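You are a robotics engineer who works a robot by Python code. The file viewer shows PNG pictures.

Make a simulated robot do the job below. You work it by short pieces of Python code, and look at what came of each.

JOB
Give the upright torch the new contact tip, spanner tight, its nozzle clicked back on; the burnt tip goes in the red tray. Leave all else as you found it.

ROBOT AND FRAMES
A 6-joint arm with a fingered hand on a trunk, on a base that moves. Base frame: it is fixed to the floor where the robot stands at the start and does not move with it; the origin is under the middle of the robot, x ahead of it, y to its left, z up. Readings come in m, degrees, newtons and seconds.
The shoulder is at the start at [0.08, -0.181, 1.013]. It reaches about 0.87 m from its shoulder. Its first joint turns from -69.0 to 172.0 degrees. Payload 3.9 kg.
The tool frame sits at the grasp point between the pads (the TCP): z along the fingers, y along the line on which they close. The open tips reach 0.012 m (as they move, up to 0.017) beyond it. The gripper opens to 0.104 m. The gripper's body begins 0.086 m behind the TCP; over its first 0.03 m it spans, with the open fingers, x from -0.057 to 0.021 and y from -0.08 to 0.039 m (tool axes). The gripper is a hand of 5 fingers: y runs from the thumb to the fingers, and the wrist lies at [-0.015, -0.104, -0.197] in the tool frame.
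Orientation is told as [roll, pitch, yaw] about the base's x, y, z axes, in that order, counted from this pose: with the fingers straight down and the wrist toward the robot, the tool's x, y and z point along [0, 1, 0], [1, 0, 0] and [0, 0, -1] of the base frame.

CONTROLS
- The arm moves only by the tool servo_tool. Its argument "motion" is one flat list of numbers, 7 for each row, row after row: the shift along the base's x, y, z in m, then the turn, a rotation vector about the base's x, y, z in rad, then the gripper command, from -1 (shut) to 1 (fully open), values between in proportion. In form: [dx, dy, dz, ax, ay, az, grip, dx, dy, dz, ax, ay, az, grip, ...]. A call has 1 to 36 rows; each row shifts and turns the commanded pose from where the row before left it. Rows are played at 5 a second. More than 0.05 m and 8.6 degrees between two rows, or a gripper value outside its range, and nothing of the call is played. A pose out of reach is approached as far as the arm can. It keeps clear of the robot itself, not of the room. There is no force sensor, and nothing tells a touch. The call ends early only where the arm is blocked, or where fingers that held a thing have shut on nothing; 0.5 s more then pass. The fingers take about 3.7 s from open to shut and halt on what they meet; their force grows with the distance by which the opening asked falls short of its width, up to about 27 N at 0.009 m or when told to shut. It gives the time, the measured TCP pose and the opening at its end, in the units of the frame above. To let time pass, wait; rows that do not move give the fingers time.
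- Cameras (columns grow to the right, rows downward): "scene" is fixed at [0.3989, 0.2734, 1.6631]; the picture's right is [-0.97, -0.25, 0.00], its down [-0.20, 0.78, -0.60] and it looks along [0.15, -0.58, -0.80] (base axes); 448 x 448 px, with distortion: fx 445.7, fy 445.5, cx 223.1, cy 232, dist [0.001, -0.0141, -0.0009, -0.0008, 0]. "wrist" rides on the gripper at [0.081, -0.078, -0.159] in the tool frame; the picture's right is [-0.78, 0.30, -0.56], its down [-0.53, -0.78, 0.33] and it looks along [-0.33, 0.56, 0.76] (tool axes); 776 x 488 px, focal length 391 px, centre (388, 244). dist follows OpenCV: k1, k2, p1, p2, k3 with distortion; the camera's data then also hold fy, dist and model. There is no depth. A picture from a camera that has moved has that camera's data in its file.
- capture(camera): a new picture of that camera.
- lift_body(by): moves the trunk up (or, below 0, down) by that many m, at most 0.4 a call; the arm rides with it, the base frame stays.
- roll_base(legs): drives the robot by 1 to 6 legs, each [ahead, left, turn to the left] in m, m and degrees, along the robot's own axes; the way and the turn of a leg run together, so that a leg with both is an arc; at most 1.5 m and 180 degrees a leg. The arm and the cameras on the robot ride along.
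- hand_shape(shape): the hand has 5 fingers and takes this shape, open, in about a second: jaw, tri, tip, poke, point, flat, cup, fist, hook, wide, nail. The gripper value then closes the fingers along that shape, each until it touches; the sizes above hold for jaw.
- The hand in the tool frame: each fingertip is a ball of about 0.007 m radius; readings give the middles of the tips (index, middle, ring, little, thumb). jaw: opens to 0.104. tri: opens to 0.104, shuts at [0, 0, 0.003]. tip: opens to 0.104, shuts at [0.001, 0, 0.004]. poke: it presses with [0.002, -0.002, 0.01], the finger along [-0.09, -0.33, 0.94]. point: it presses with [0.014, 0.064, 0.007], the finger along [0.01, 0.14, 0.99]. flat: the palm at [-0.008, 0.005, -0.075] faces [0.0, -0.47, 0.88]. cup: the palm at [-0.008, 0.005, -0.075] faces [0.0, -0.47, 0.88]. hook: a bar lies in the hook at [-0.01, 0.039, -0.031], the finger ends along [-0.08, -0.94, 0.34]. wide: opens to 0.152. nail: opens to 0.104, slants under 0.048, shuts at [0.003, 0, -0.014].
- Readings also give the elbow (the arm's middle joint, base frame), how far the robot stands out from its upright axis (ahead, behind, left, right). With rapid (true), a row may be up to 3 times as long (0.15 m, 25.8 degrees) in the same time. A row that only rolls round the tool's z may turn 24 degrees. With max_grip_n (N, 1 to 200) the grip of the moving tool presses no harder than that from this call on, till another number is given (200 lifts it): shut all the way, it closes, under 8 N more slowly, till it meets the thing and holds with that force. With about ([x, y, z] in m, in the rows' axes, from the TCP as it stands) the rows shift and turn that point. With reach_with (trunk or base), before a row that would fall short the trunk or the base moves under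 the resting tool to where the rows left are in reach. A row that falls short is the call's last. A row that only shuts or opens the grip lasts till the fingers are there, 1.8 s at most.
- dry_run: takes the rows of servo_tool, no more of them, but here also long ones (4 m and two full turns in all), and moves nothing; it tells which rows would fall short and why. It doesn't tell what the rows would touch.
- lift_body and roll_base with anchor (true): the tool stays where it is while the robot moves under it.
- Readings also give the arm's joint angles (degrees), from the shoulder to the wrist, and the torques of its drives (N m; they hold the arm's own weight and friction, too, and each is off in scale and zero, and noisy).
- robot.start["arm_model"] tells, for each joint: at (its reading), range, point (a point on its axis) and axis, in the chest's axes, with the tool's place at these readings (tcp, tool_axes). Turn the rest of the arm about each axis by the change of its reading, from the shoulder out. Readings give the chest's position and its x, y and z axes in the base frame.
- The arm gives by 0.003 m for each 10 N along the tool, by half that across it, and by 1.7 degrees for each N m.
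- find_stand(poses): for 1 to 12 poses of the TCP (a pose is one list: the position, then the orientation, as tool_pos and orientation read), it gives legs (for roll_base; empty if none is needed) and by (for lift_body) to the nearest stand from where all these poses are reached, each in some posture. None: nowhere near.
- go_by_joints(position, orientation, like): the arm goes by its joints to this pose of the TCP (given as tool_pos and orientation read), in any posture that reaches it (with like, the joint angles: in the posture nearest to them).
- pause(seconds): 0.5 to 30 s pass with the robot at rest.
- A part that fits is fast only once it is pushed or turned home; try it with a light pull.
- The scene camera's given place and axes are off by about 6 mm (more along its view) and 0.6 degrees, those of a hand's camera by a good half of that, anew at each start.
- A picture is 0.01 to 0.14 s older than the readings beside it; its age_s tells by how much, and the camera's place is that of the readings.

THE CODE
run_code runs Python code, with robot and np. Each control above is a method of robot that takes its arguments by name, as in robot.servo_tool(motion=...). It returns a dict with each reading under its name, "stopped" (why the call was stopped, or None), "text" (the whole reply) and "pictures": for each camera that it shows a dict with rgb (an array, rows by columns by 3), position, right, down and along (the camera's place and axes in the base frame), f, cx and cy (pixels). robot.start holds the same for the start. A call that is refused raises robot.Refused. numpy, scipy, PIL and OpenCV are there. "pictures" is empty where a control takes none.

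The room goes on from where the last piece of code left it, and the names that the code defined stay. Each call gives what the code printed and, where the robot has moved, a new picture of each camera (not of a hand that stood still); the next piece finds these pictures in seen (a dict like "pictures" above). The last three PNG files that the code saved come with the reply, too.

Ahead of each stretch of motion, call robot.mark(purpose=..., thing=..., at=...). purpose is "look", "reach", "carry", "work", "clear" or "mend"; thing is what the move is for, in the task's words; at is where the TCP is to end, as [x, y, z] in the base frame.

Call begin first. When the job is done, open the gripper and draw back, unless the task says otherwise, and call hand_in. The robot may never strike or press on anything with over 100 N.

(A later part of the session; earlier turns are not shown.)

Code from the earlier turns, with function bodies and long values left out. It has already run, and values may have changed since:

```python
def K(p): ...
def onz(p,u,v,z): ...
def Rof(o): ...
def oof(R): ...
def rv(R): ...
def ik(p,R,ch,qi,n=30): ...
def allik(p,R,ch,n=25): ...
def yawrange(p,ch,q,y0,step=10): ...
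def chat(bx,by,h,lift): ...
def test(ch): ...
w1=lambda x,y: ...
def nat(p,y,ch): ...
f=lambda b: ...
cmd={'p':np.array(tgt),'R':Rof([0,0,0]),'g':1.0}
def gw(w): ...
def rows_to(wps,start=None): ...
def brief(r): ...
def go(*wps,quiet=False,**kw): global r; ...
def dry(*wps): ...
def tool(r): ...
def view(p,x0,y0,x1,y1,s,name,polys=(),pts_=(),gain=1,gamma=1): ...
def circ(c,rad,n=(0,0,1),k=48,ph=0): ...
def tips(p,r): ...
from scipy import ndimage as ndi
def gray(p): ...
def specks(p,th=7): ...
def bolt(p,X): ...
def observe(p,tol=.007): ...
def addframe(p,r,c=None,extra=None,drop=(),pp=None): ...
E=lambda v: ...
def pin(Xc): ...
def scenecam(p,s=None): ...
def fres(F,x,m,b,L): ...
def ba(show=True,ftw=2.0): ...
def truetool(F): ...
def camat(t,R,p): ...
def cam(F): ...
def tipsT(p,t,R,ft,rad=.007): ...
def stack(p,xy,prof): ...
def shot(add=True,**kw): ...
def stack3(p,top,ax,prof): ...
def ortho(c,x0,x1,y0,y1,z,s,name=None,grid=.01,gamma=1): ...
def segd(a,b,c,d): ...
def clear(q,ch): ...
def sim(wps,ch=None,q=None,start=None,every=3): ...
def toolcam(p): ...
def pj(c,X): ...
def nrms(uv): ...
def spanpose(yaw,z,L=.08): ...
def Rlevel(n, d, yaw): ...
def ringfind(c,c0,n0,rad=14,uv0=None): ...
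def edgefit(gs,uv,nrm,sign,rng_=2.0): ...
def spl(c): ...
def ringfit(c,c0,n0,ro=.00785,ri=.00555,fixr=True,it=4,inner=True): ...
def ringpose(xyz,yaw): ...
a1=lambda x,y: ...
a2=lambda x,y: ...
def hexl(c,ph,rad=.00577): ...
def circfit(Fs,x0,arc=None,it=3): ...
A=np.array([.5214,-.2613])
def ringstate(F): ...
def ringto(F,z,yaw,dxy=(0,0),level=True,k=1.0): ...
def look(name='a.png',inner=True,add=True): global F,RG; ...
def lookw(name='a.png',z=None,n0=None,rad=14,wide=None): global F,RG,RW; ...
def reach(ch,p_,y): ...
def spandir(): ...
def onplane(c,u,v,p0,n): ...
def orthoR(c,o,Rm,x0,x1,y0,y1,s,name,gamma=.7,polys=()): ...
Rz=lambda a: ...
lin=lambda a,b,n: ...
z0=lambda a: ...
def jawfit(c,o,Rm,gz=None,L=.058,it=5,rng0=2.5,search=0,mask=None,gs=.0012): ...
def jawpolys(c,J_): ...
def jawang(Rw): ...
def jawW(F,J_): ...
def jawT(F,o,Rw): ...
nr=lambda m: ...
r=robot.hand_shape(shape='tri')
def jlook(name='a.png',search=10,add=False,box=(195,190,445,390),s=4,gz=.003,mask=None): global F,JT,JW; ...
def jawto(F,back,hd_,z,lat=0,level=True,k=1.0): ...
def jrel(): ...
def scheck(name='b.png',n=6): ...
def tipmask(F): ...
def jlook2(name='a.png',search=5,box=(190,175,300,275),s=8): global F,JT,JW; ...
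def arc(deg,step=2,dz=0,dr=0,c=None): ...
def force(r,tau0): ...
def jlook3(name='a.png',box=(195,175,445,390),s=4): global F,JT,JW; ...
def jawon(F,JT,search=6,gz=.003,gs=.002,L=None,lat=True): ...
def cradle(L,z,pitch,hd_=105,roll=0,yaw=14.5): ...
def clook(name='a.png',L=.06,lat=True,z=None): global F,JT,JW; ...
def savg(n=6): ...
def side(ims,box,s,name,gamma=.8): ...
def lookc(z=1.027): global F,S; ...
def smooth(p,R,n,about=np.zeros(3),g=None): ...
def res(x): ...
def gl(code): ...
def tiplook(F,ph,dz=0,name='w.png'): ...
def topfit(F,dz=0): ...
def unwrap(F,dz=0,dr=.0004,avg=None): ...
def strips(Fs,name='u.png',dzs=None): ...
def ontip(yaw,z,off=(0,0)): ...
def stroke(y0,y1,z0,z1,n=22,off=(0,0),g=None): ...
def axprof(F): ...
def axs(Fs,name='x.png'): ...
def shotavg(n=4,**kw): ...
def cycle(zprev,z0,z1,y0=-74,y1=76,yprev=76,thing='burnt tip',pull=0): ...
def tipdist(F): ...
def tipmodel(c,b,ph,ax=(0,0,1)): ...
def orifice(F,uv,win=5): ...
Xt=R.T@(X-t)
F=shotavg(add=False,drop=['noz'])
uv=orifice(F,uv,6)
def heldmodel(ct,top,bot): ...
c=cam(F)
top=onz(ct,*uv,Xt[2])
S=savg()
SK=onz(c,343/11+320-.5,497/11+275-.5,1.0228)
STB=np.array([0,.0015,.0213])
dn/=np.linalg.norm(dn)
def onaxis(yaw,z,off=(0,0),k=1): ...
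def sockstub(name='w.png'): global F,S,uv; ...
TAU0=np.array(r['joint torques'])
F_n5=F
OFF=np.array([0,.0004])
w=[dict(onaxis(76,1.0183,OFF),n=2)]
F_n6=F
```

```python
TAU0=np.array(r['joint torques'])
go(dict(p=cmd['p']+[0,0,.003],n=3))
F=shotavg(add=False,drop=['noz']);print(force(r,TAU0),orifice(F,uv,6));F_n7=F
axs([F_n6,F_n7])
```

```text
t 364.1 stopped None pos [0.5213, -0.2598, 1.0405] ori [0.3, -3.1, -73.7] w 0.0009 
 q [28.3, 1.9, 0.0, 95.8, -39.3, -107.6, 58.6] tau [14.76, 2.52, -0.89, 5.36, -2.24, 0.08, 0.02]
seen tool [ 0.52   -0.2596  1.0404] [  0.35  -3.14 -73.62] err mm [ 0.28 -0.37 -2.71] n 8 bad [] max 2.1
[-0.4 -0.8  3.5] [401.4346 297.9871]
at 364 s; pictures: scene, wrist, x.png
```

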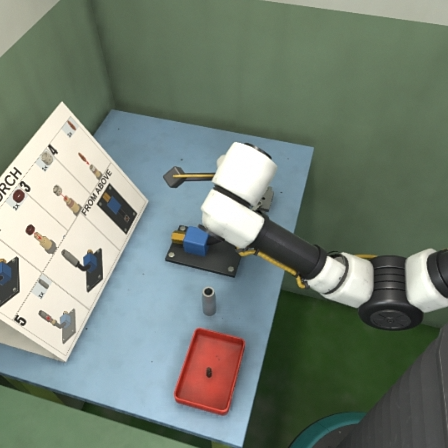

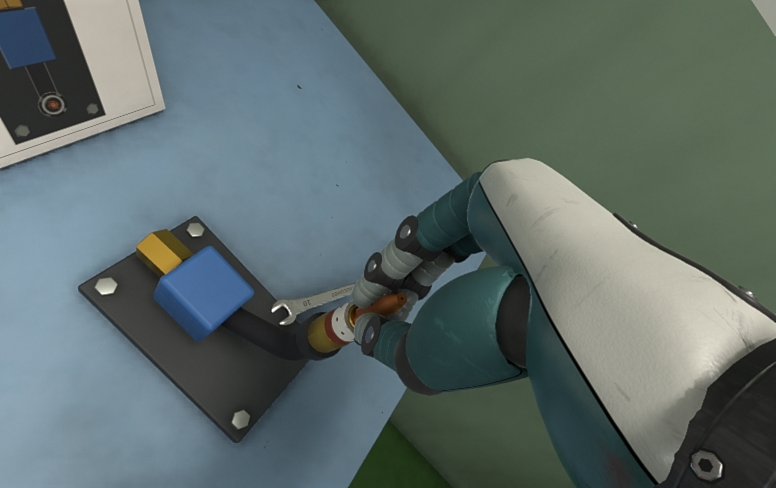

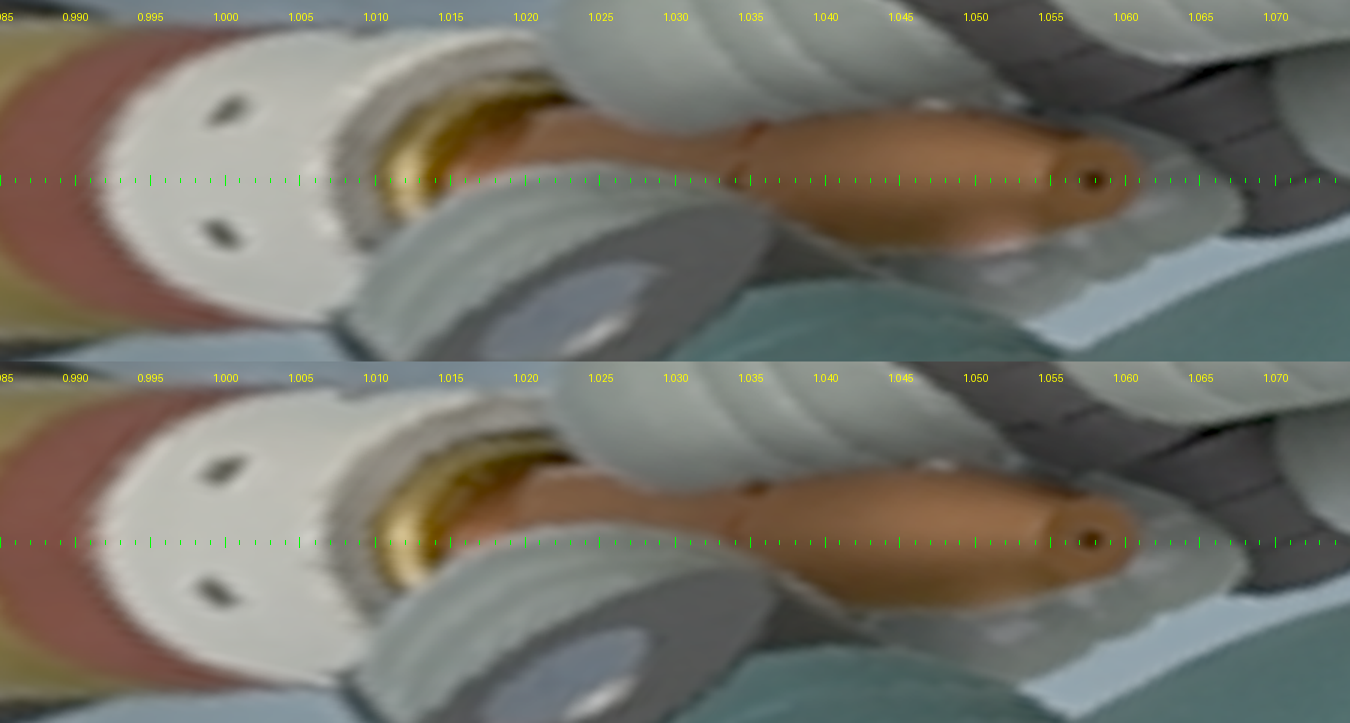

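```python
GP=np.array([0,.0012,.003]);PIT=-8
def ontip(yaw,z,off=(0,0)):
    Rr=Rof([0,PIT,yaw]);e=np.array([np.interp(yaw,[-74,18,76],v) for v in ([.0006,.0004,.001],[.0002,.0009,.0007],[-.001,-.0007,-.0005])])
    return dict(p=np.array([A[0]+off[0],A[1]+off[1],z])-Rr@GP-e,R=Rr)
w=stroke(-74,92,1.037,1.036,16)+stroke(92,-96,1.036,1.035,20)
sim(w,every=3);dry(*w)
```

```text
[ 0.5202 -0.2601  1.0407] [ -0.  -8. -67.] [  25.    1.    0.   99.  -41. -101.   53.] e 0.0 m 14 sv 0.141 [206, 164, 165, 35, 153]
[ 0.5196 -0.2608  1.0405] [  0.  -8. -38.] [ 17.  10.   0. 112. -19. -93.  34.] e 0.0001 m 21 sv 0.109 [220, 167, 165, 35, 153]
[ 0.5194 -0.262   1.0401] [ 0. -8. -3.] [  8.  33.   0. 120.  22. -80.  21.] e 0.0001 m 24 sv 0.076 [251, 169, 165, 35, 153]
[ 0.5195 -0.263   1.0398] [ 0. -8. 33.] [  9.  51.   0. 112.  65. -67. -12.] e 0.0 m 32 sv 0.07 [278, 173, 166, 35, 153]
[ 0.5199 -0.2635  1.0395] [ 0. -8. 66.] [ 25.  45.   0.  92.  85. -91. -52.] e 0.0001 m 24 sv 0.085 [224, 176, 166, 35, 154]
[ 0.5205 -0.2636  1.0393] [ 0. -8. 92.] [  40.   36.    0.   74.   81. -115.  -76.] e 0.0 m 0 sv 0.077 [163, 154, 166, 34, 154]
[ 0.5199 -0.2635  1.0392] [-0. -8. 70.] [ 27.  44.   0.  90.  85. -94. -55.] e 0.0 m 21 sv 0.086 [216, 175, 166, 34, 154]
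[ 0.5196 -0.2632  1.0392] [ 0. -8. 41.] [ 12.  52.   0. 108.  73. -70. -23.] e 0.0001 m 36 sv 0.073 [271, 174, 166, 35, 153]
[ 0.5194 -0.2624  1.0391] [ 0. -8.  9.] [  6.  42.   0. 119.  37. -73.  14.] e 0.0 m 25 sv 0.071 [267, 169, 165, 34, 153]
[ 0.5194 -0.2612  1.039 ] [ -0.  -8. -24.] [ 13.  17.   0. 117.  -3. -90.  28.] e 0.0 m 25 sv 0.094 [228, 167, 164, 34, 152]
[ 0.5199 -0.2603  1.039 ] [ -0.  -8. -55.] [ 21.   3.   0. 105. -34. -97.  45.] e 0.0 m 18 sv 0.129 [214, 165, 164, 34, 152]
[ 0.5206 -0.2599  1.0389] [  0.  -8. -82.] [  29.   -0.    0.   90.  -48. -107.   66.] e 0.0 m 8 sv 0.15 [193, 159, 163, 34, 152]
[ 0.521  -0.2599  1.0388] [  0.  -8. -96.] [  34.   -0.    0.   81.  -50. -114.   78.] e 0.0 m 1 sv 0.139 [178, 153, 163, 33, 152]
36 every row is in reach
fingertips at the last pose, as now bent (base frame): [[0.529, -0.269, 1.036], [0.513, -0.267, 1.038], [0.498, -0.245, 1.103], [0.486, -0.241, 1.108], [0.523, -0.253, 1.036]]
at 364 s; pictures: scene, wrist
```

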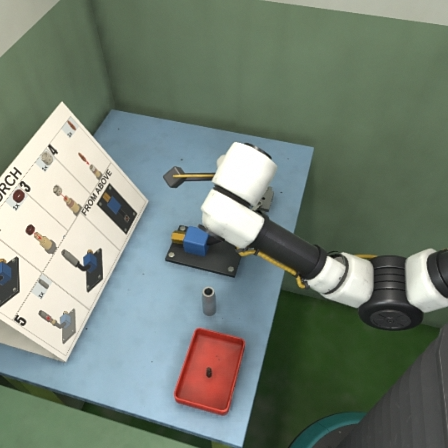

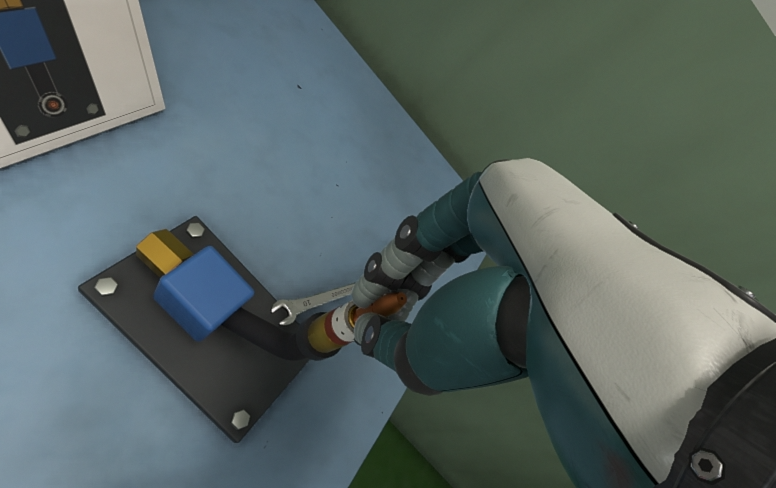

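```python
PIT=-10
def oridist(F):
    a=axprof(F);zs=np.arange(.985,1.075,.0001)[:a.shape[1]];pr=ndi.gaussian_filter1d(a[105:130].mean(0),4,axis=0);i=np.argmax(np.gradient(np.log(pr[:,1]+5))[:140])
    d=ndi.gaussian_filter(a[...,0],4)-ndi.gaussian_filter(a[...,0],10);s=d[100:140,665:760];j=665+np.unravel_index(s.argmin(),s.shape)[1];return round(zs[j],4),round((zs[j]-zs[i])*1000,1)
def cyc(zprev,z0,z1,y0,y1,yprev,**kw):
    robot.mark(purpose='reach',thing='new tip',at=[float(x) for x in ontip(y0,z0)['p']])
    go(dict(g=gw(.02),gnow=True,n=1),*stroke(yprev,y0,zprev,z0,int(abs(y0-yprev)/12)),quiet=True)
    Fo=shot(drop=['noz'],add=False)
    robot.mark(purpose='work',thing='new tip',at=[float(x) for x in ontip(y1,z1)['p']])
    go(dict(g=-1,gnow=True,n=1),*stroke(y0,y1,z0,z1,int(abs(y0-y1)/8.5)),**kw)
    F=shot(drop=['noz'],add=False);print([r['fingertips'][i] for i in (0,1,4)],oridist(Fo),oridist(F));return Fo,F
robot.mark(purpose='reach',thing='new tip',at=[float(x) for x in ontip(52,1.036)['p']])
w=stroke(-74,52,1.038,1.036,16)
for i,x in enumerate(w):
    o_=oof(x['R']);x['R']=Rof([0,-3-7*(i+1)/16,o_[2]]);x.pop('n');x['w']=8.4
go(dict(g=gw(.02),gnow=True,n=1),*w,quiet=True)
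Fo=shot(drop=['noz'],add=False)
robot.mark(purpose='work',thing='new tip',at=[float(x) for x in ontip(-95,1.0355)['p']])
go(dict(g=-1,gnow=True,n=1),*stroke(52,-95,1.036,1.0355,18),max_grip_n=8)
F=shot(drop=['noz'],add=False);print(oridist(Fo),oridist(F));FN=[Fo,F]
FN+=cyc(1.0355,1.0357,1.035,89,-95,-95)
axs(FN);strips(FN,dzs=[.004]*4)
```

```text
seen tool [ 0.5197 -0.2637  1.0396] [ -0.36 -10.14  52.06] err mm [ 0.08 -0.28  0.27] n 9 bad [] max 1.8
t 375.6 stopped None pos [0.5229, -0.2598, 1.0389] ori [0.0, -10.3, -94.9] w 0.0 
 q [33.7, -1.4, 0.0, 80.9, -53.1, -112.3, 76.7] tau [15.71, 2.74, -0.31, 4.83, -2.63, -0.12, 0.19]
seen tool [ 0.5214 -0.259   1.0395] [ -0.02 -10.29 -94.81] err mm [0.48 0.79 0.24] n 9 bad [] max 2.2
(np.float64(1.0582), np.float64(63.8)) (np.float64(1.0579), np.float64(63.1))
seen tool [ 0.5207 -0.2626  1.039 ] [  0.1  -10.24  89.  ] err mm [0.38 1.06 0.04] n 7 bad [] max 3.4
t 386.1 stopped None pos [0.5229, -0.2585, 1.0386] ori [-0.2, -10.1, -95.0] w 0.0013 
 q [33.9, -1.3, 0.0, 80.7, -52.8, -112.5, 76.8] tau [16.54, 2.2, -0.66, 4.81, -2.5, 0.05, 0.19]
seen tool [ 0.5214 -0.2595  1.0391] [ -0.18 -10.07 -94.86] err mm [0.45 0.34 0.34] n 9 bad [] max 2.6
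[[0.0084, 0.0067, 0.0035], [-0.0094, 0.0067, 0.0041], [-0.0006, -0.0085, 0.0032]] (np.float64(1.0582), np.float64(64.0)) (np.float64(1.0571), np.float64(62.8))
at 386 s; pictures: scene, wrist, x.png, u.png
```

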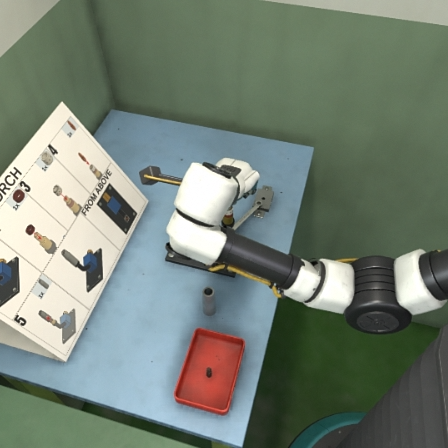

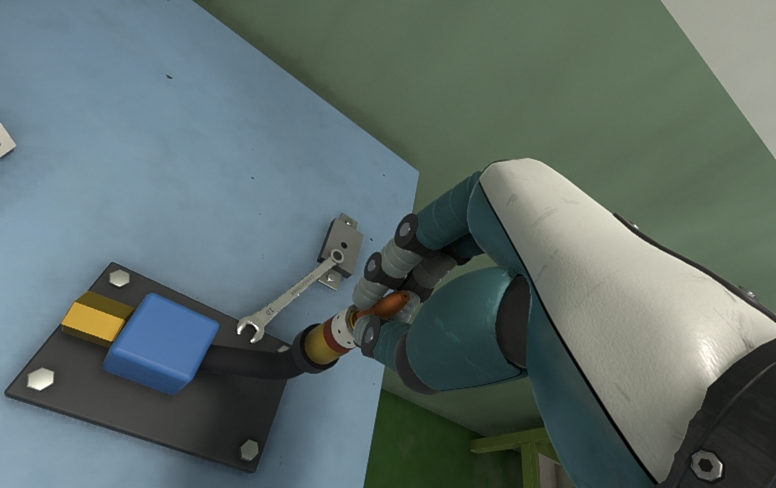

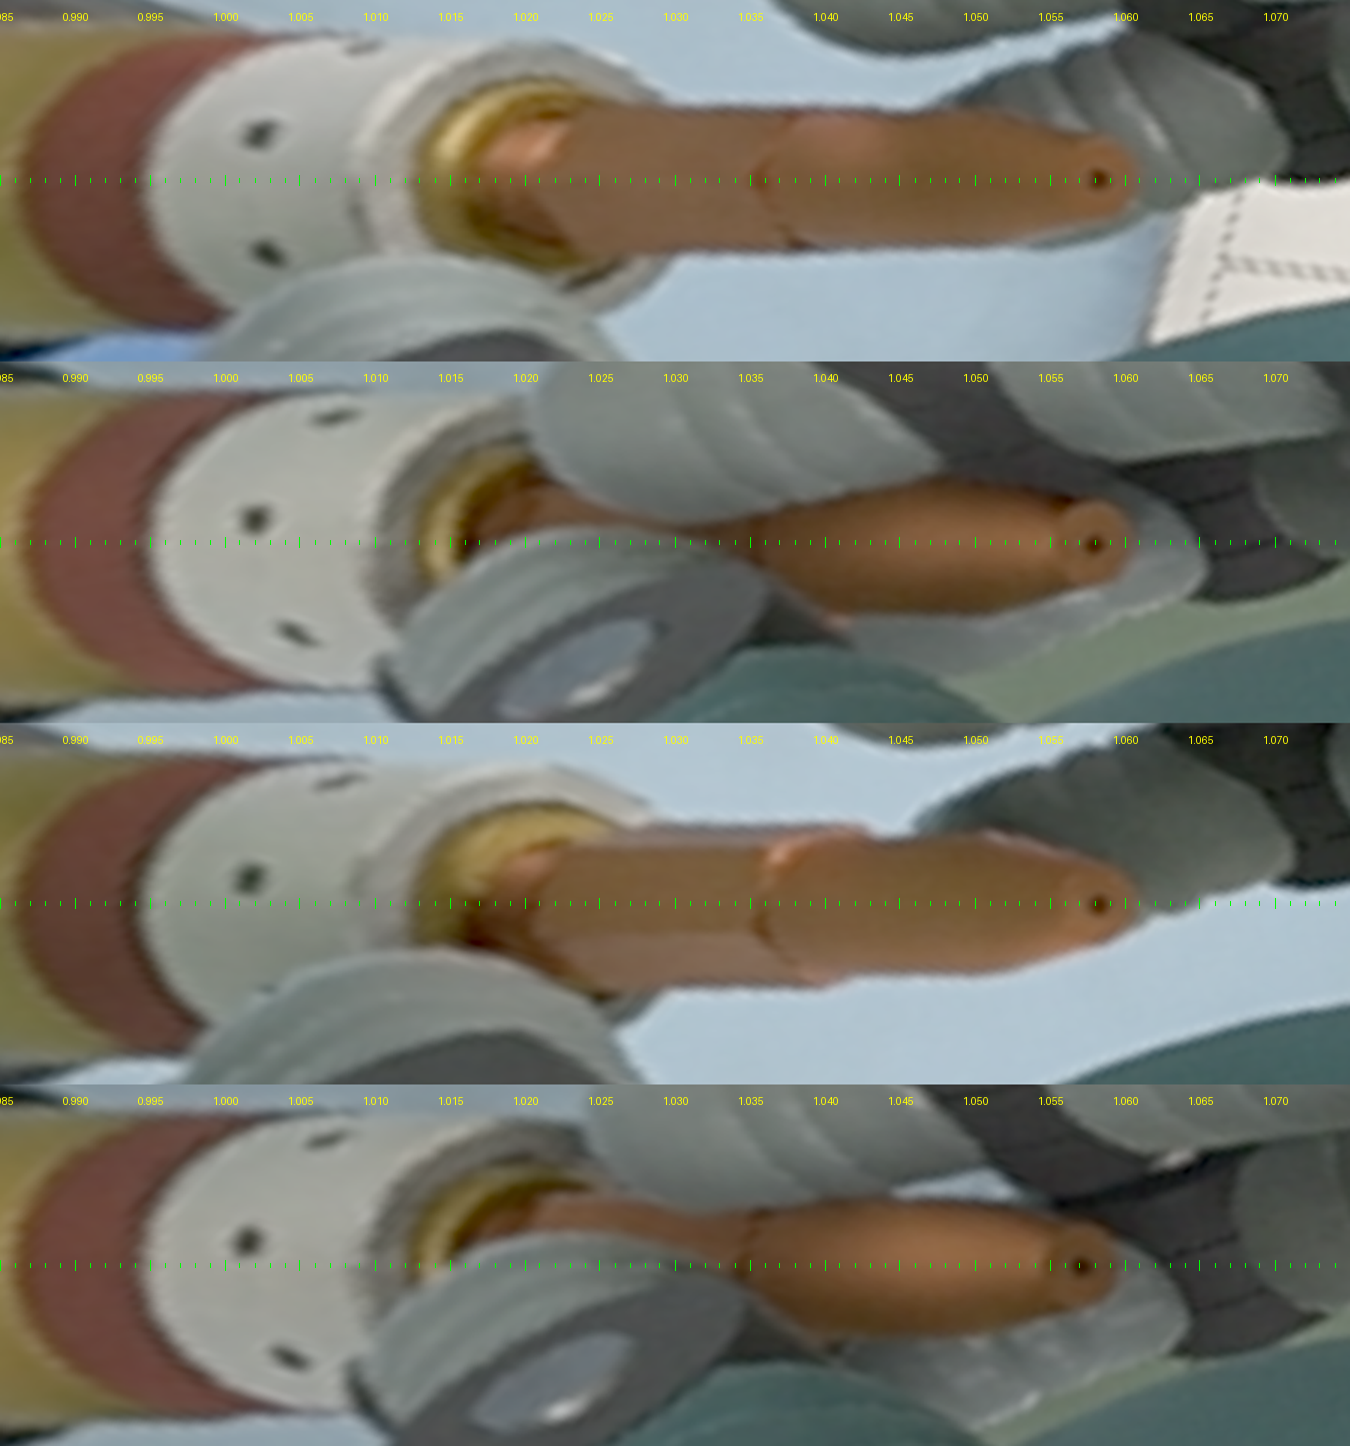

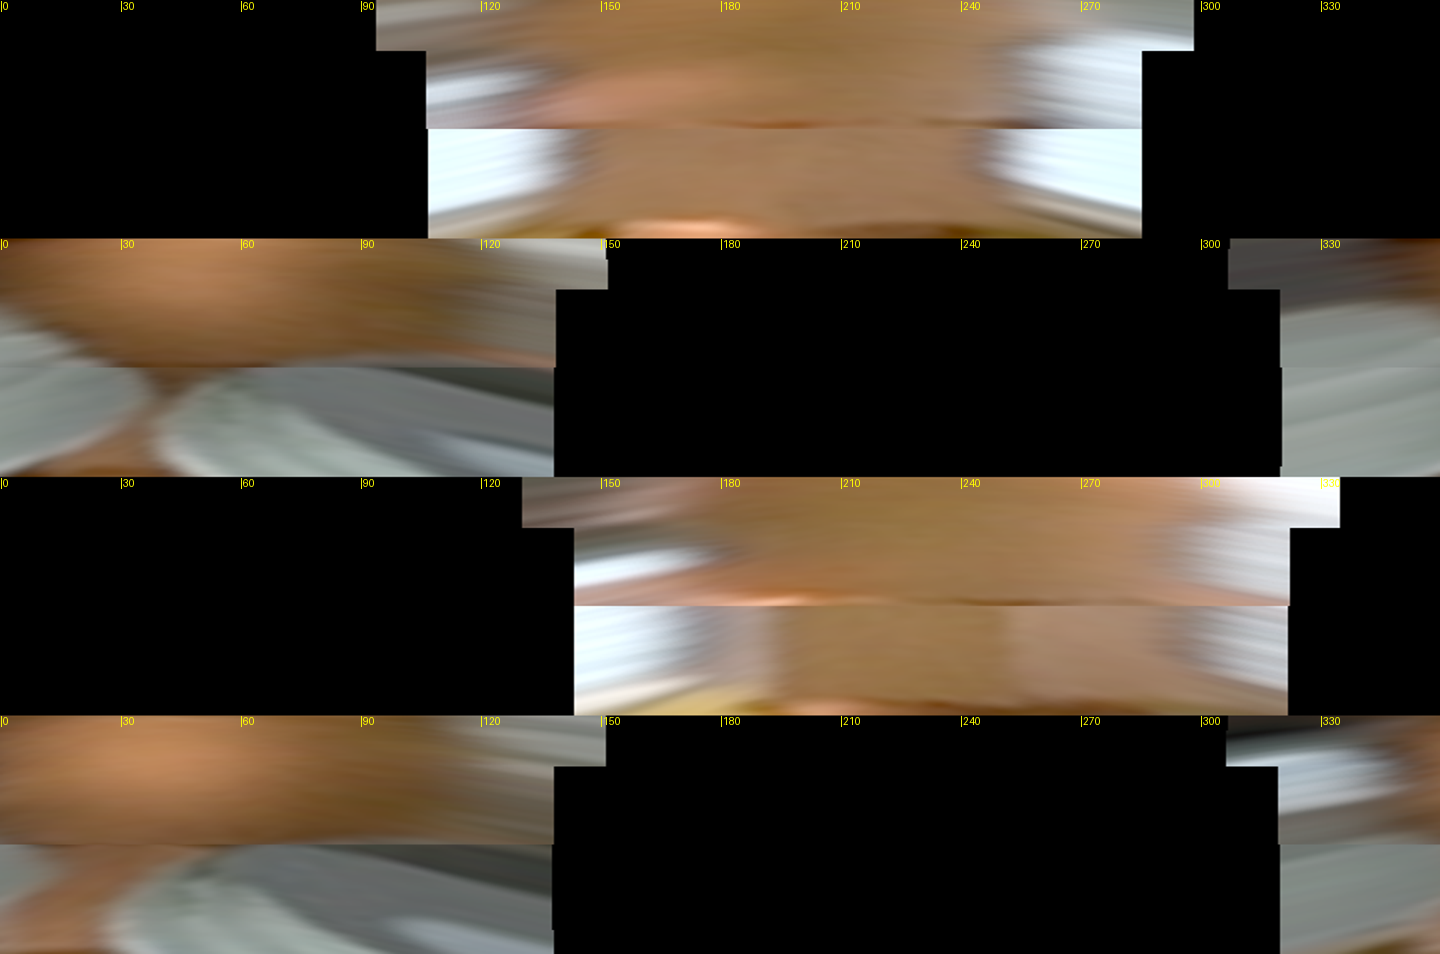

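```python
zc=1.0352;FO=[FN[2]];FC=[FN[3]]
for k in range(3):
    Fo,F=cyc(zc,zc,zc-.0007,89,-95,-95);FO.append(Fo);FC.append(F);zc-=.00045
    if r['stopped']:break
axs(FO);strips(FO,dzs=[.004,.0035,.003,.0025])
```

```text
seen tool [ 0.5197 -0.2635  1.0395] [ -0.07 -10.06  89.05] err mm [-0.66  0.16  1.02] n 7 bad [] max 2.9
t 396.7 stopped None pos [0.5232, -0.2587, 1.039] ori [0.3, -10.0, -95.1] w 0.0006 
 q [33.8, -1.4, 0.0, 81.0, -52.9, -112.4, 77.0] tau [15.51, 2.6, 0.34, 4.96, -2.58, -0.57, 0.01]
seen tool [ 0.5216 -0.2593  1.0395] [  0.27 -10.05 -95.02] err mm [0.62 0.47 1.27] n 9 bad [] max 2.4
[[0.0083, 0.0043, 0.0042], [-0.0096, 0.0074, 0.0037], [0.0011, -0.0088, 0.0027]] (np.float64(1.0573), np.float64(63.3)) (np.float64(1.0565), np.float64(62.2))
seen tool [ 0.5211 -0.2628  1.0397] [ -0.39 -10.17  89.08] err mm [0.76 0.89 1.67] n 7 bad [] max 3.1
t 406.7 stopped None pos [0.5228, -0.2596, 1.0393] ori [0.5, -10.1, -95.1] w 0.001 
 q [33.5, -1.3, 0.0, 81.4, -52.9, -112.1, 76.9] tau [15.73, 3.26, 0.13, 4.33, -2.75, -0.39, 0.01]
seen tool [ 0.5216 -0.2596  1.0395] [  0.47 -10.17 -94.87] err mm [0.66 0.17 1.7 ] n 10 bad [] max 2.4
[[0.0093, 0.0048, 0.0041], [-0.0085, 0.0071, 0.0047], [-0.0001, -0.0088, 0.0025]] (np.float64(1.0574), np.float64(62.9)) (np.float64(1.056), np.float64(61.7))
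seen tool [ 0.5197 -0.2634  1.0402] [ -0.23 -10.56  89.4 ] err mm [-0.63  0.31  2.69] n 6 bad [] max 3.9
t 416.9 stopped None pos [0.5232, -0.2591, 1.0399] ori [0.3, -10.3, -94.7] w 0.0025 
 q [33.4, -1.4, 0.0, 81.6, -53.1, -112.1, 76.6] tau [15.29, 4.07, -0.14, 4.6, -3.45, -0.51, -0.04]
seen tool [ 0.5221 -0.2595  1.0398] [  0.26 -10.28 -94.53] err mm [1.18 0.35 2.5 ] n 7 bad [] max 2.0
[[0.0093, 0.0055, 0.003], [-0.0085, 0.0095, 0.004], [-0.0002, -0.0089, 0.0033]] (np.float64(1.0565), np.float64(62.3)) (np.float64(1.0553), np.float64(61.2))
at 417 s; pictures: scene, wrist, x.png, u.png
```

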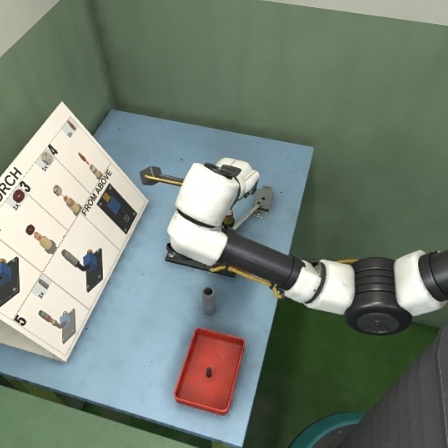

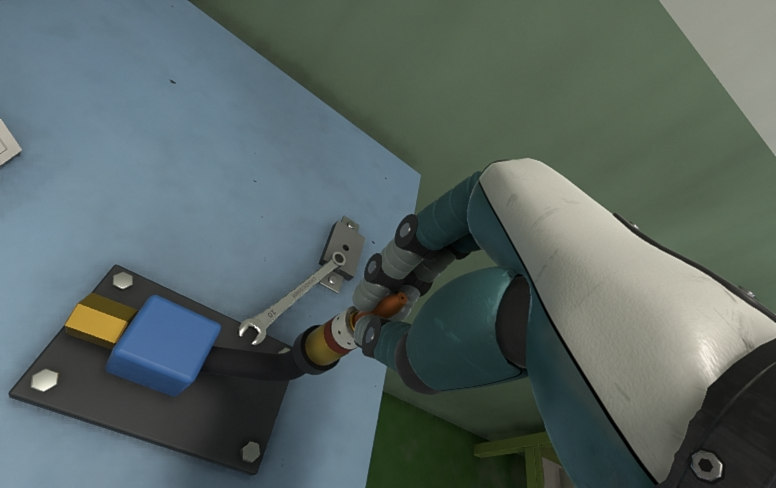

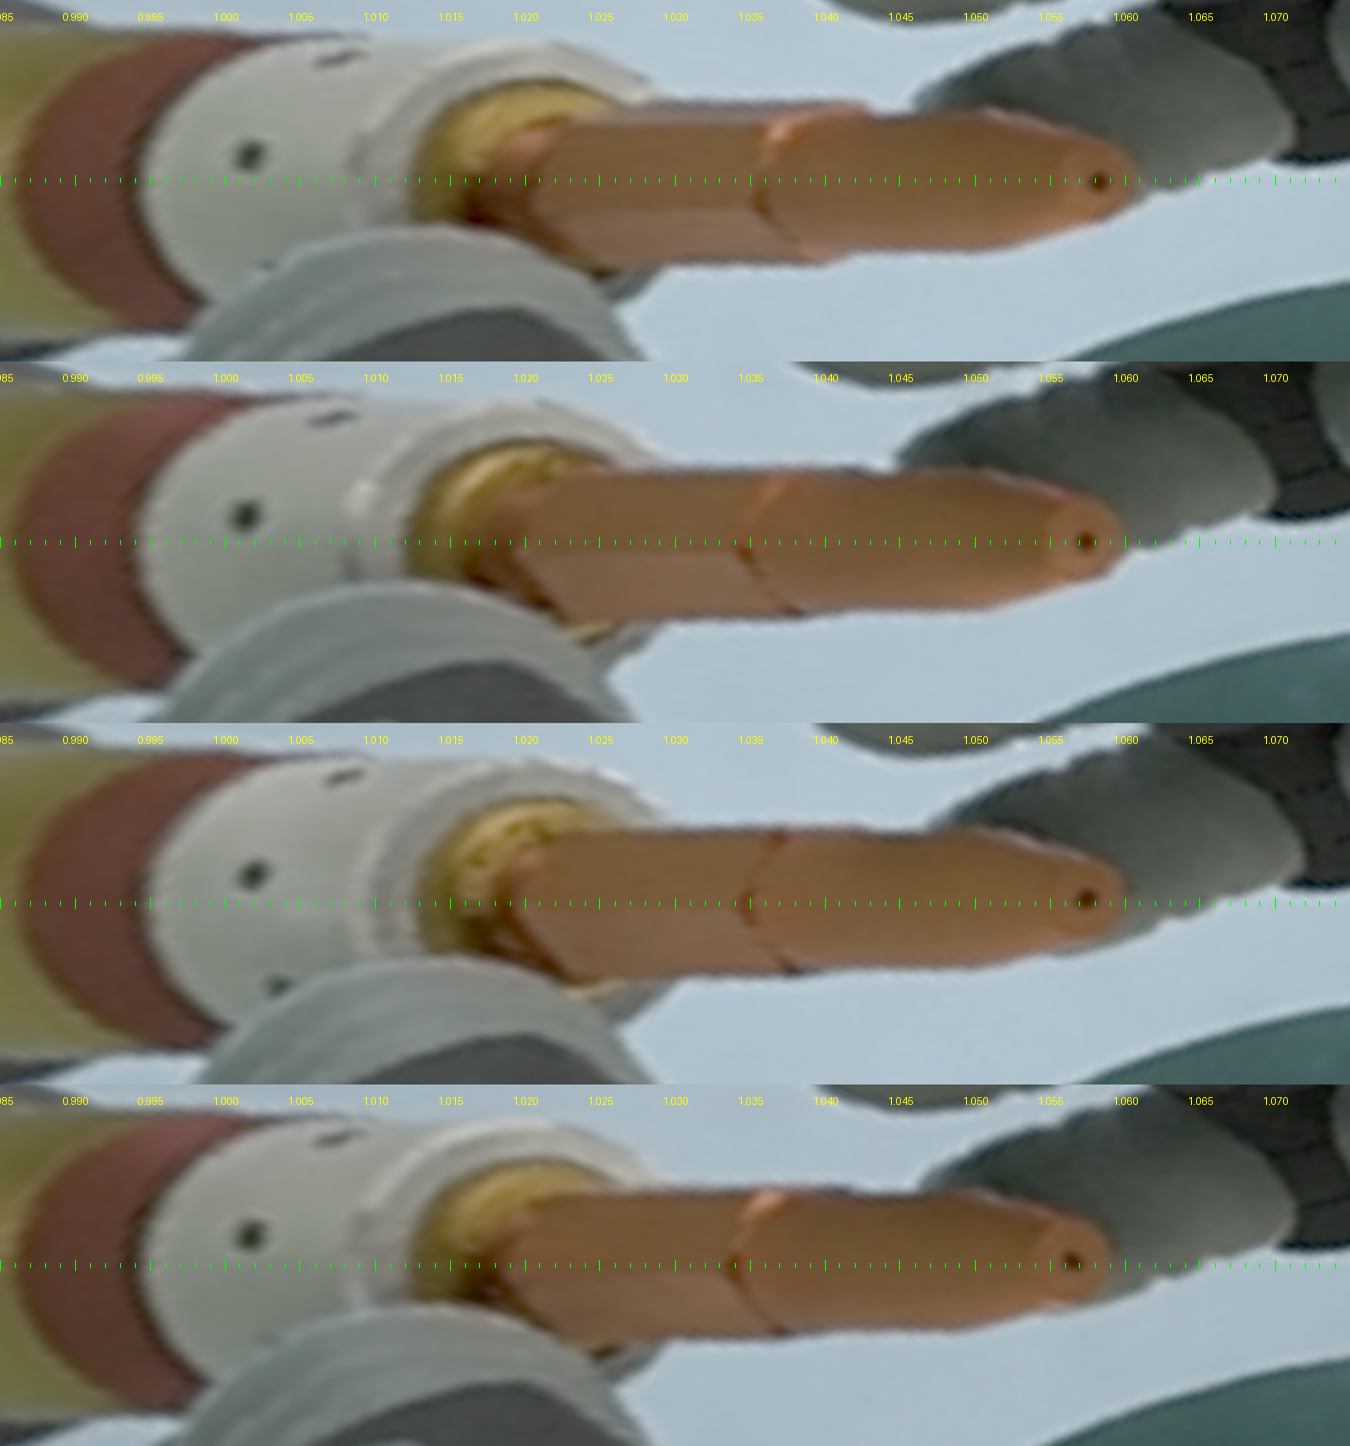

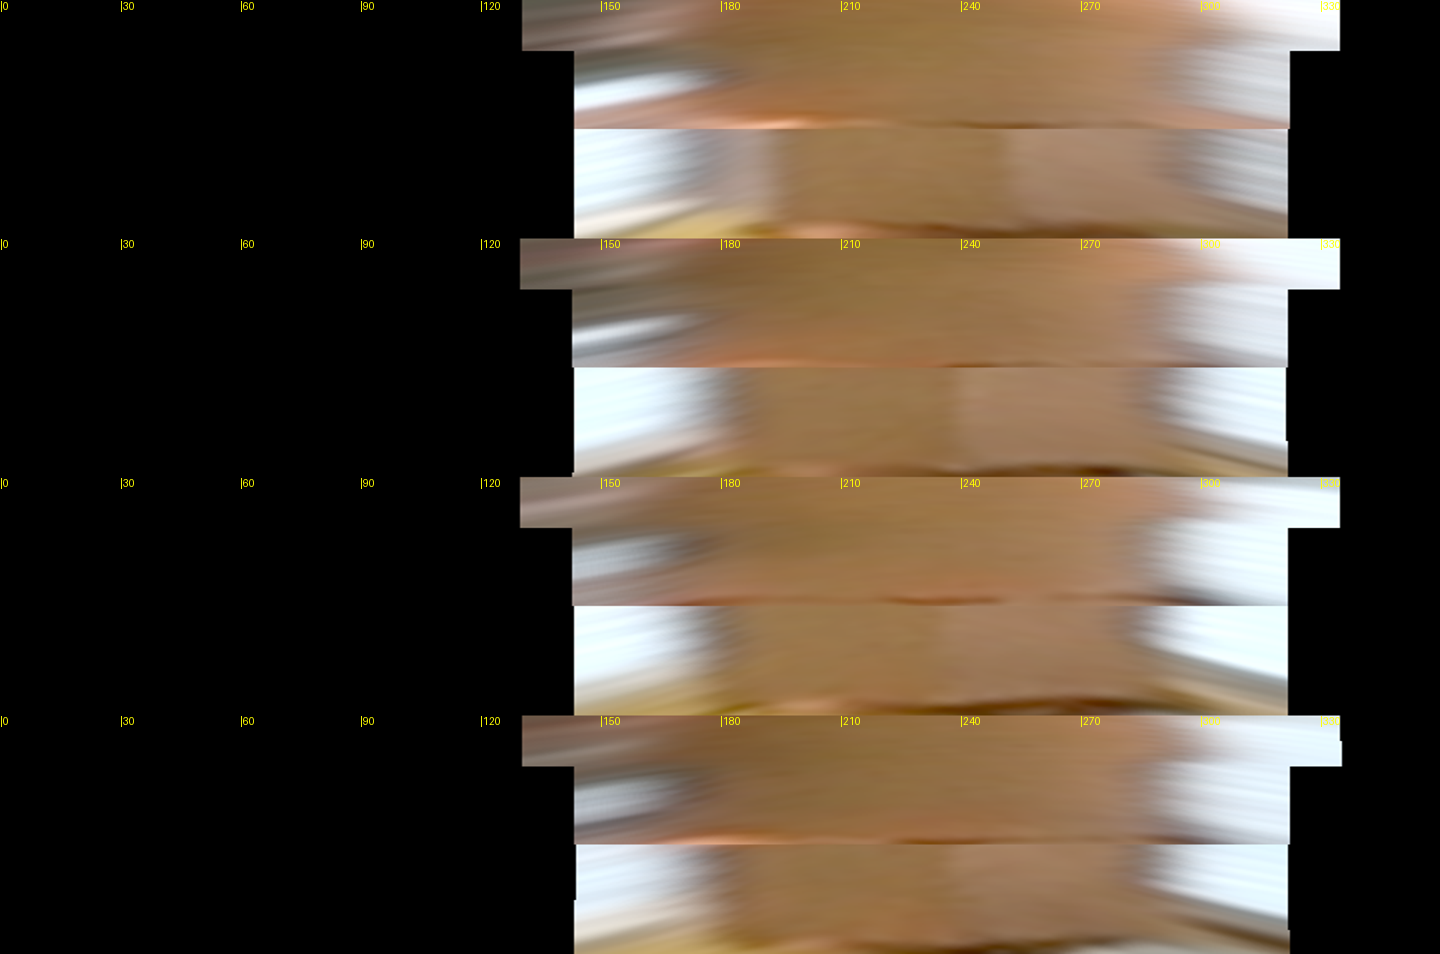

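```python
cmd['p']=cmd['p']+[0,0,.003]
FO=[FO[-1]];zc=1.0342
for k in range(4):
    Fo,F=cyc(zc+(.002 if k==0 else 0),zc,zc-.0006,89,-95,-95);FO.append(Fo);FC.append(F)
    dz=truetool(F)[0][2]-cmd['p'][2]+.0003
    if abs(dz)>.0005:cmd['p'][2]+=dz
    zc-=.0003
    if r['stopped'] or oridist(FC[-2])[1]-oridist(FC[-1])[1]<.2:break
axs(FO[1:]);strips(FO,dzs=[.0025,.002,.0015,.001,.0005])
```

```text
seen tool [ 0.5202 -0.2626  1.0364] [ -0.05 -10.16  89.09] err mm [-0.2   1.06 -1.01] n 7 bad [] max 2.7
t 427.0 stopped None pos [0.5221, -0.2595, 1.0368] ori [0.1, -10.2, -95.0] w 0.0005 
 q [33.4, -1.4, 0.0, 81.0, -53.0, -112.2, 77.1] tau [14.73, 2.7, -0.31, 4.61, -2.44, -0.77, -0.1]
seen tool [ 0.5211 -0.2596  1.0366] [  0.05 -10.18 -94.9 ] err mm [ 0.15  0.24 -0.74] n 8 bad [] max 1.9
[[0.0097, 0.0018, 0.0043], [-0.0079, 0.0075, 0.0043], [0.0006, -0.0089, 0.0026]] (np.float64(1.0561), np.float64(61.7)) (np.float64(1.0553), np.float64(60.5))
seen tool [ 0.5195 -0.2636  1.038 ] [  0.07 -10.15  89.07] err mm [-0.83  0.15  0.89] n 7 bad [] max 3.3
t 437.7 stopped None pos [0.523, -0.2587, 1.0375] ori [0.4, -9.9, -95.1] w 0.0022 
 q [33.4, -1.3, 0.0, 81.5, -52.6, -112.1, 77.1] tau [13.94, 3.66, -0.57, 3.84, -3.08, -0.88, -0.01]
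seen tool [ 0.5219 -0.259   1.0383] [  0.45  -9.95 -94.88] err mm [0.91 0.8  1.21] n 9 bad [] max 2.8
[[0.0077, 0.0045, 0.0043], [-0.0101, 0.0092, 0.0035], [0.0001, -0.009, 0.0031]] (np.float64(1.0554), np.float64(61.1)) (np.float64(1.0547), np.float64(60.3))
seen tool [ 0.5194 -0.2632  1.0359] [ -0.26 -10.45  88.95] err mm [-1.01  0.52 -0.99] n 7 bad [] max 3.8
t 448.0 stopped None pos [0.5232, -0.2593, 1.036] ori [0.4, -10.2, -95.0] w 0.0002 
 q [33.2, -1.3, 0.0, 81.0, -52.7, -111.8, 77.4] tau [13.9, 4.12, -0.63, 4.4, -3.32, -0.79, -0.06]
seen tool [ 0.5224 -0.2596  1.0356] [  0.32 -10.22 -94.67] err mm [ 1.48  0.16 -1.13] n 9 bad [] max 2.4
[[0.0093, 0.0014, 0.0044], [-0.0094, 0.007, 0.0029], [0.0006, -0.0084, 0.0034]] (np.float64(1.0552), np.float64(60.3)) (np.float64(1.0544), np.float64(59.4))
seen tool [ 0.519  -0.2645  1.0368] [  0.09 -10.08  88.95] err mm [-1.4  -0.79  0.3 ] n 7 bad [] max 2.4
t 458.0 stopped None pos [0.5241, -0.2575, 1.0383] ori [0.0, -9.9, -94.9] w 0.0001 
 q [33.5, -1.3, 0.0, 81.2, -52.4, -112.2, 77.1] tau [12.98, 4.75, -0.43, 4.7, -3.49, -1.02, -0.14]
seen tool [ 0.5225 -0.2582  1.0373] [  0.08  -9.86 -94.85] err mm [1.55 1.58 0.84] n 9 bad [] max 3.1
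[[0.0071, -0.0018, 0.0014], [-0.0084, 0.0092, 0.0025], [-0.0013, -0.0071, 0.0031]] (np.float64(1.0544), np.float64(59.9)) (np.float64(1.0609), np.float64(66.0))
at 458 s; pictures: scene, wrist, x.png, u.png
```

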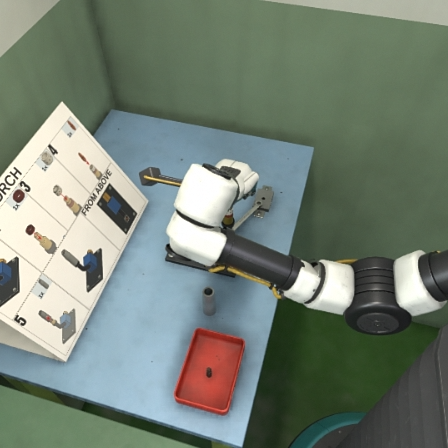

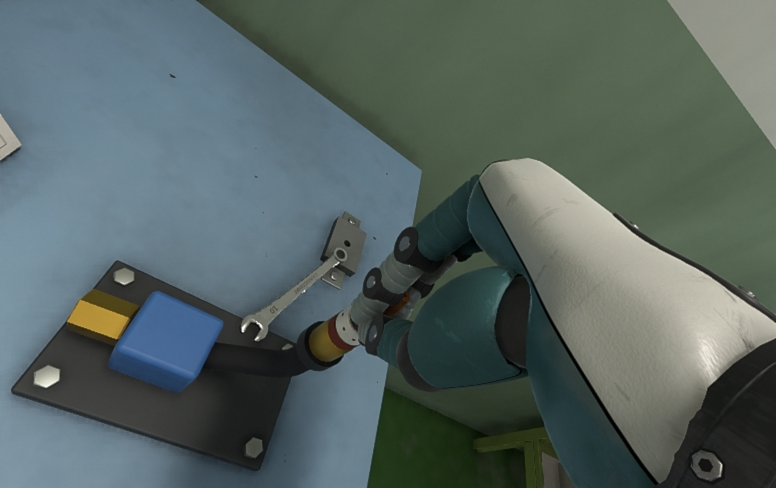

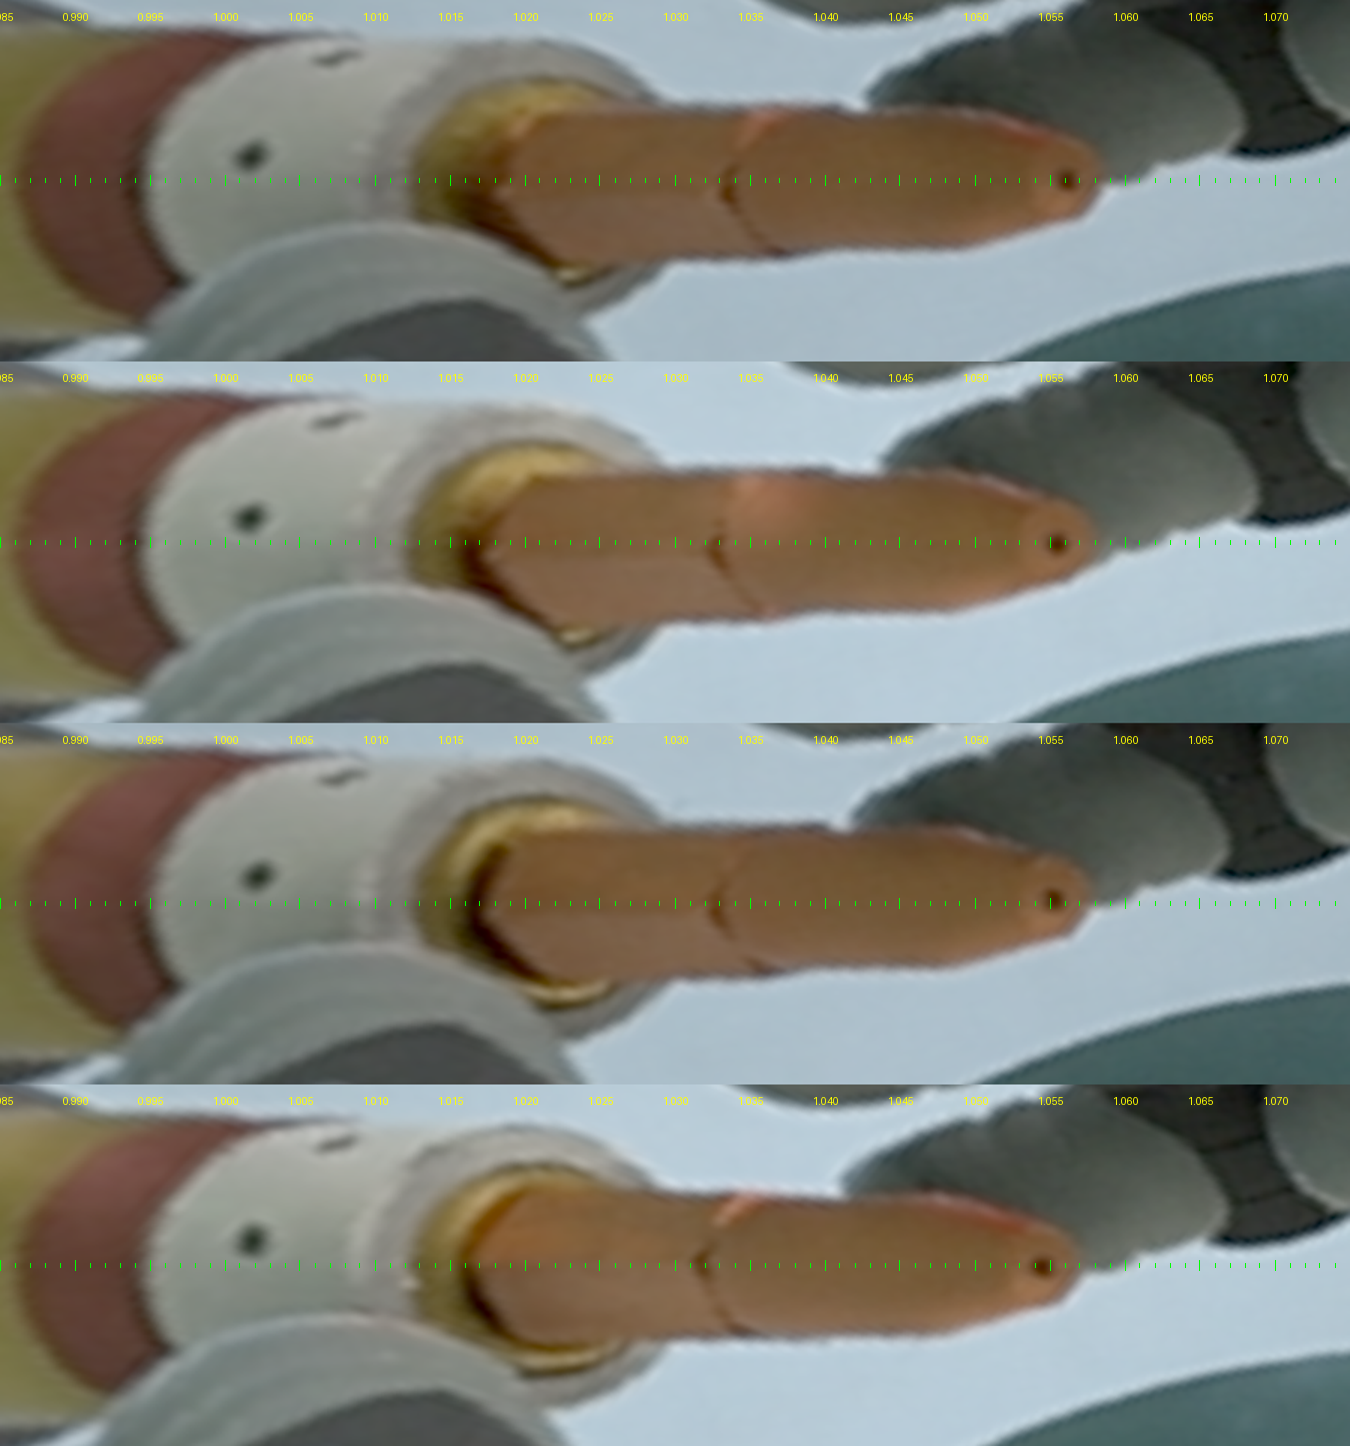

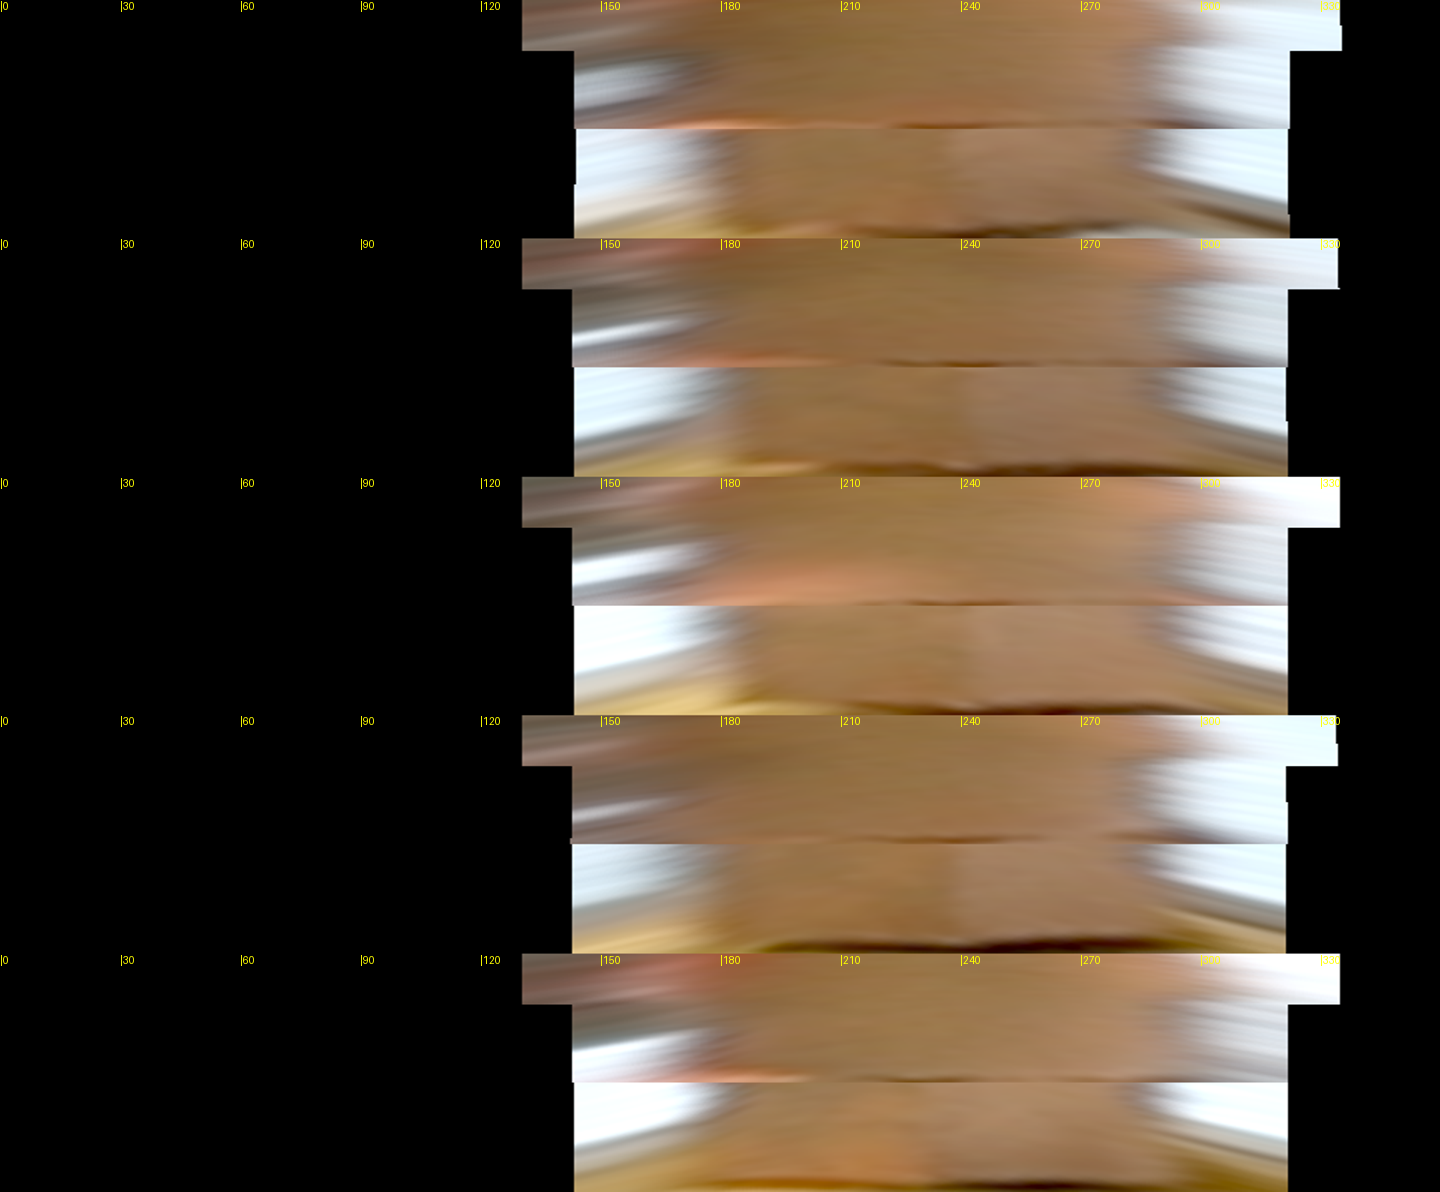

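```python
robot.mark(purpose='reach',thing='new tip',at=[float(x) for x in ontip(89,1.0332)['p']])
go(dict(g=gw(.02),gnow=True,n=1),*stroke(-95,89,1.0335,1.0332,15),quiet=True)
Fo=shotavg(drop=['noz'],add=False);FO.append(Fo);print(oridist(Fo))
axs(FO[-2:]);strips(FO[-2:])
```

```text
seen tool [ 0.5191 -0.2639  1.0354] [  0.19 -10.43  89.09] err mm [-1.28 -0.19 -1.04] n 7 bad [] max 3.0
(np.float64(1.0543), np.float64(59.2))
at 463 s; pictures: scene, wrist, x.png, u.png
```

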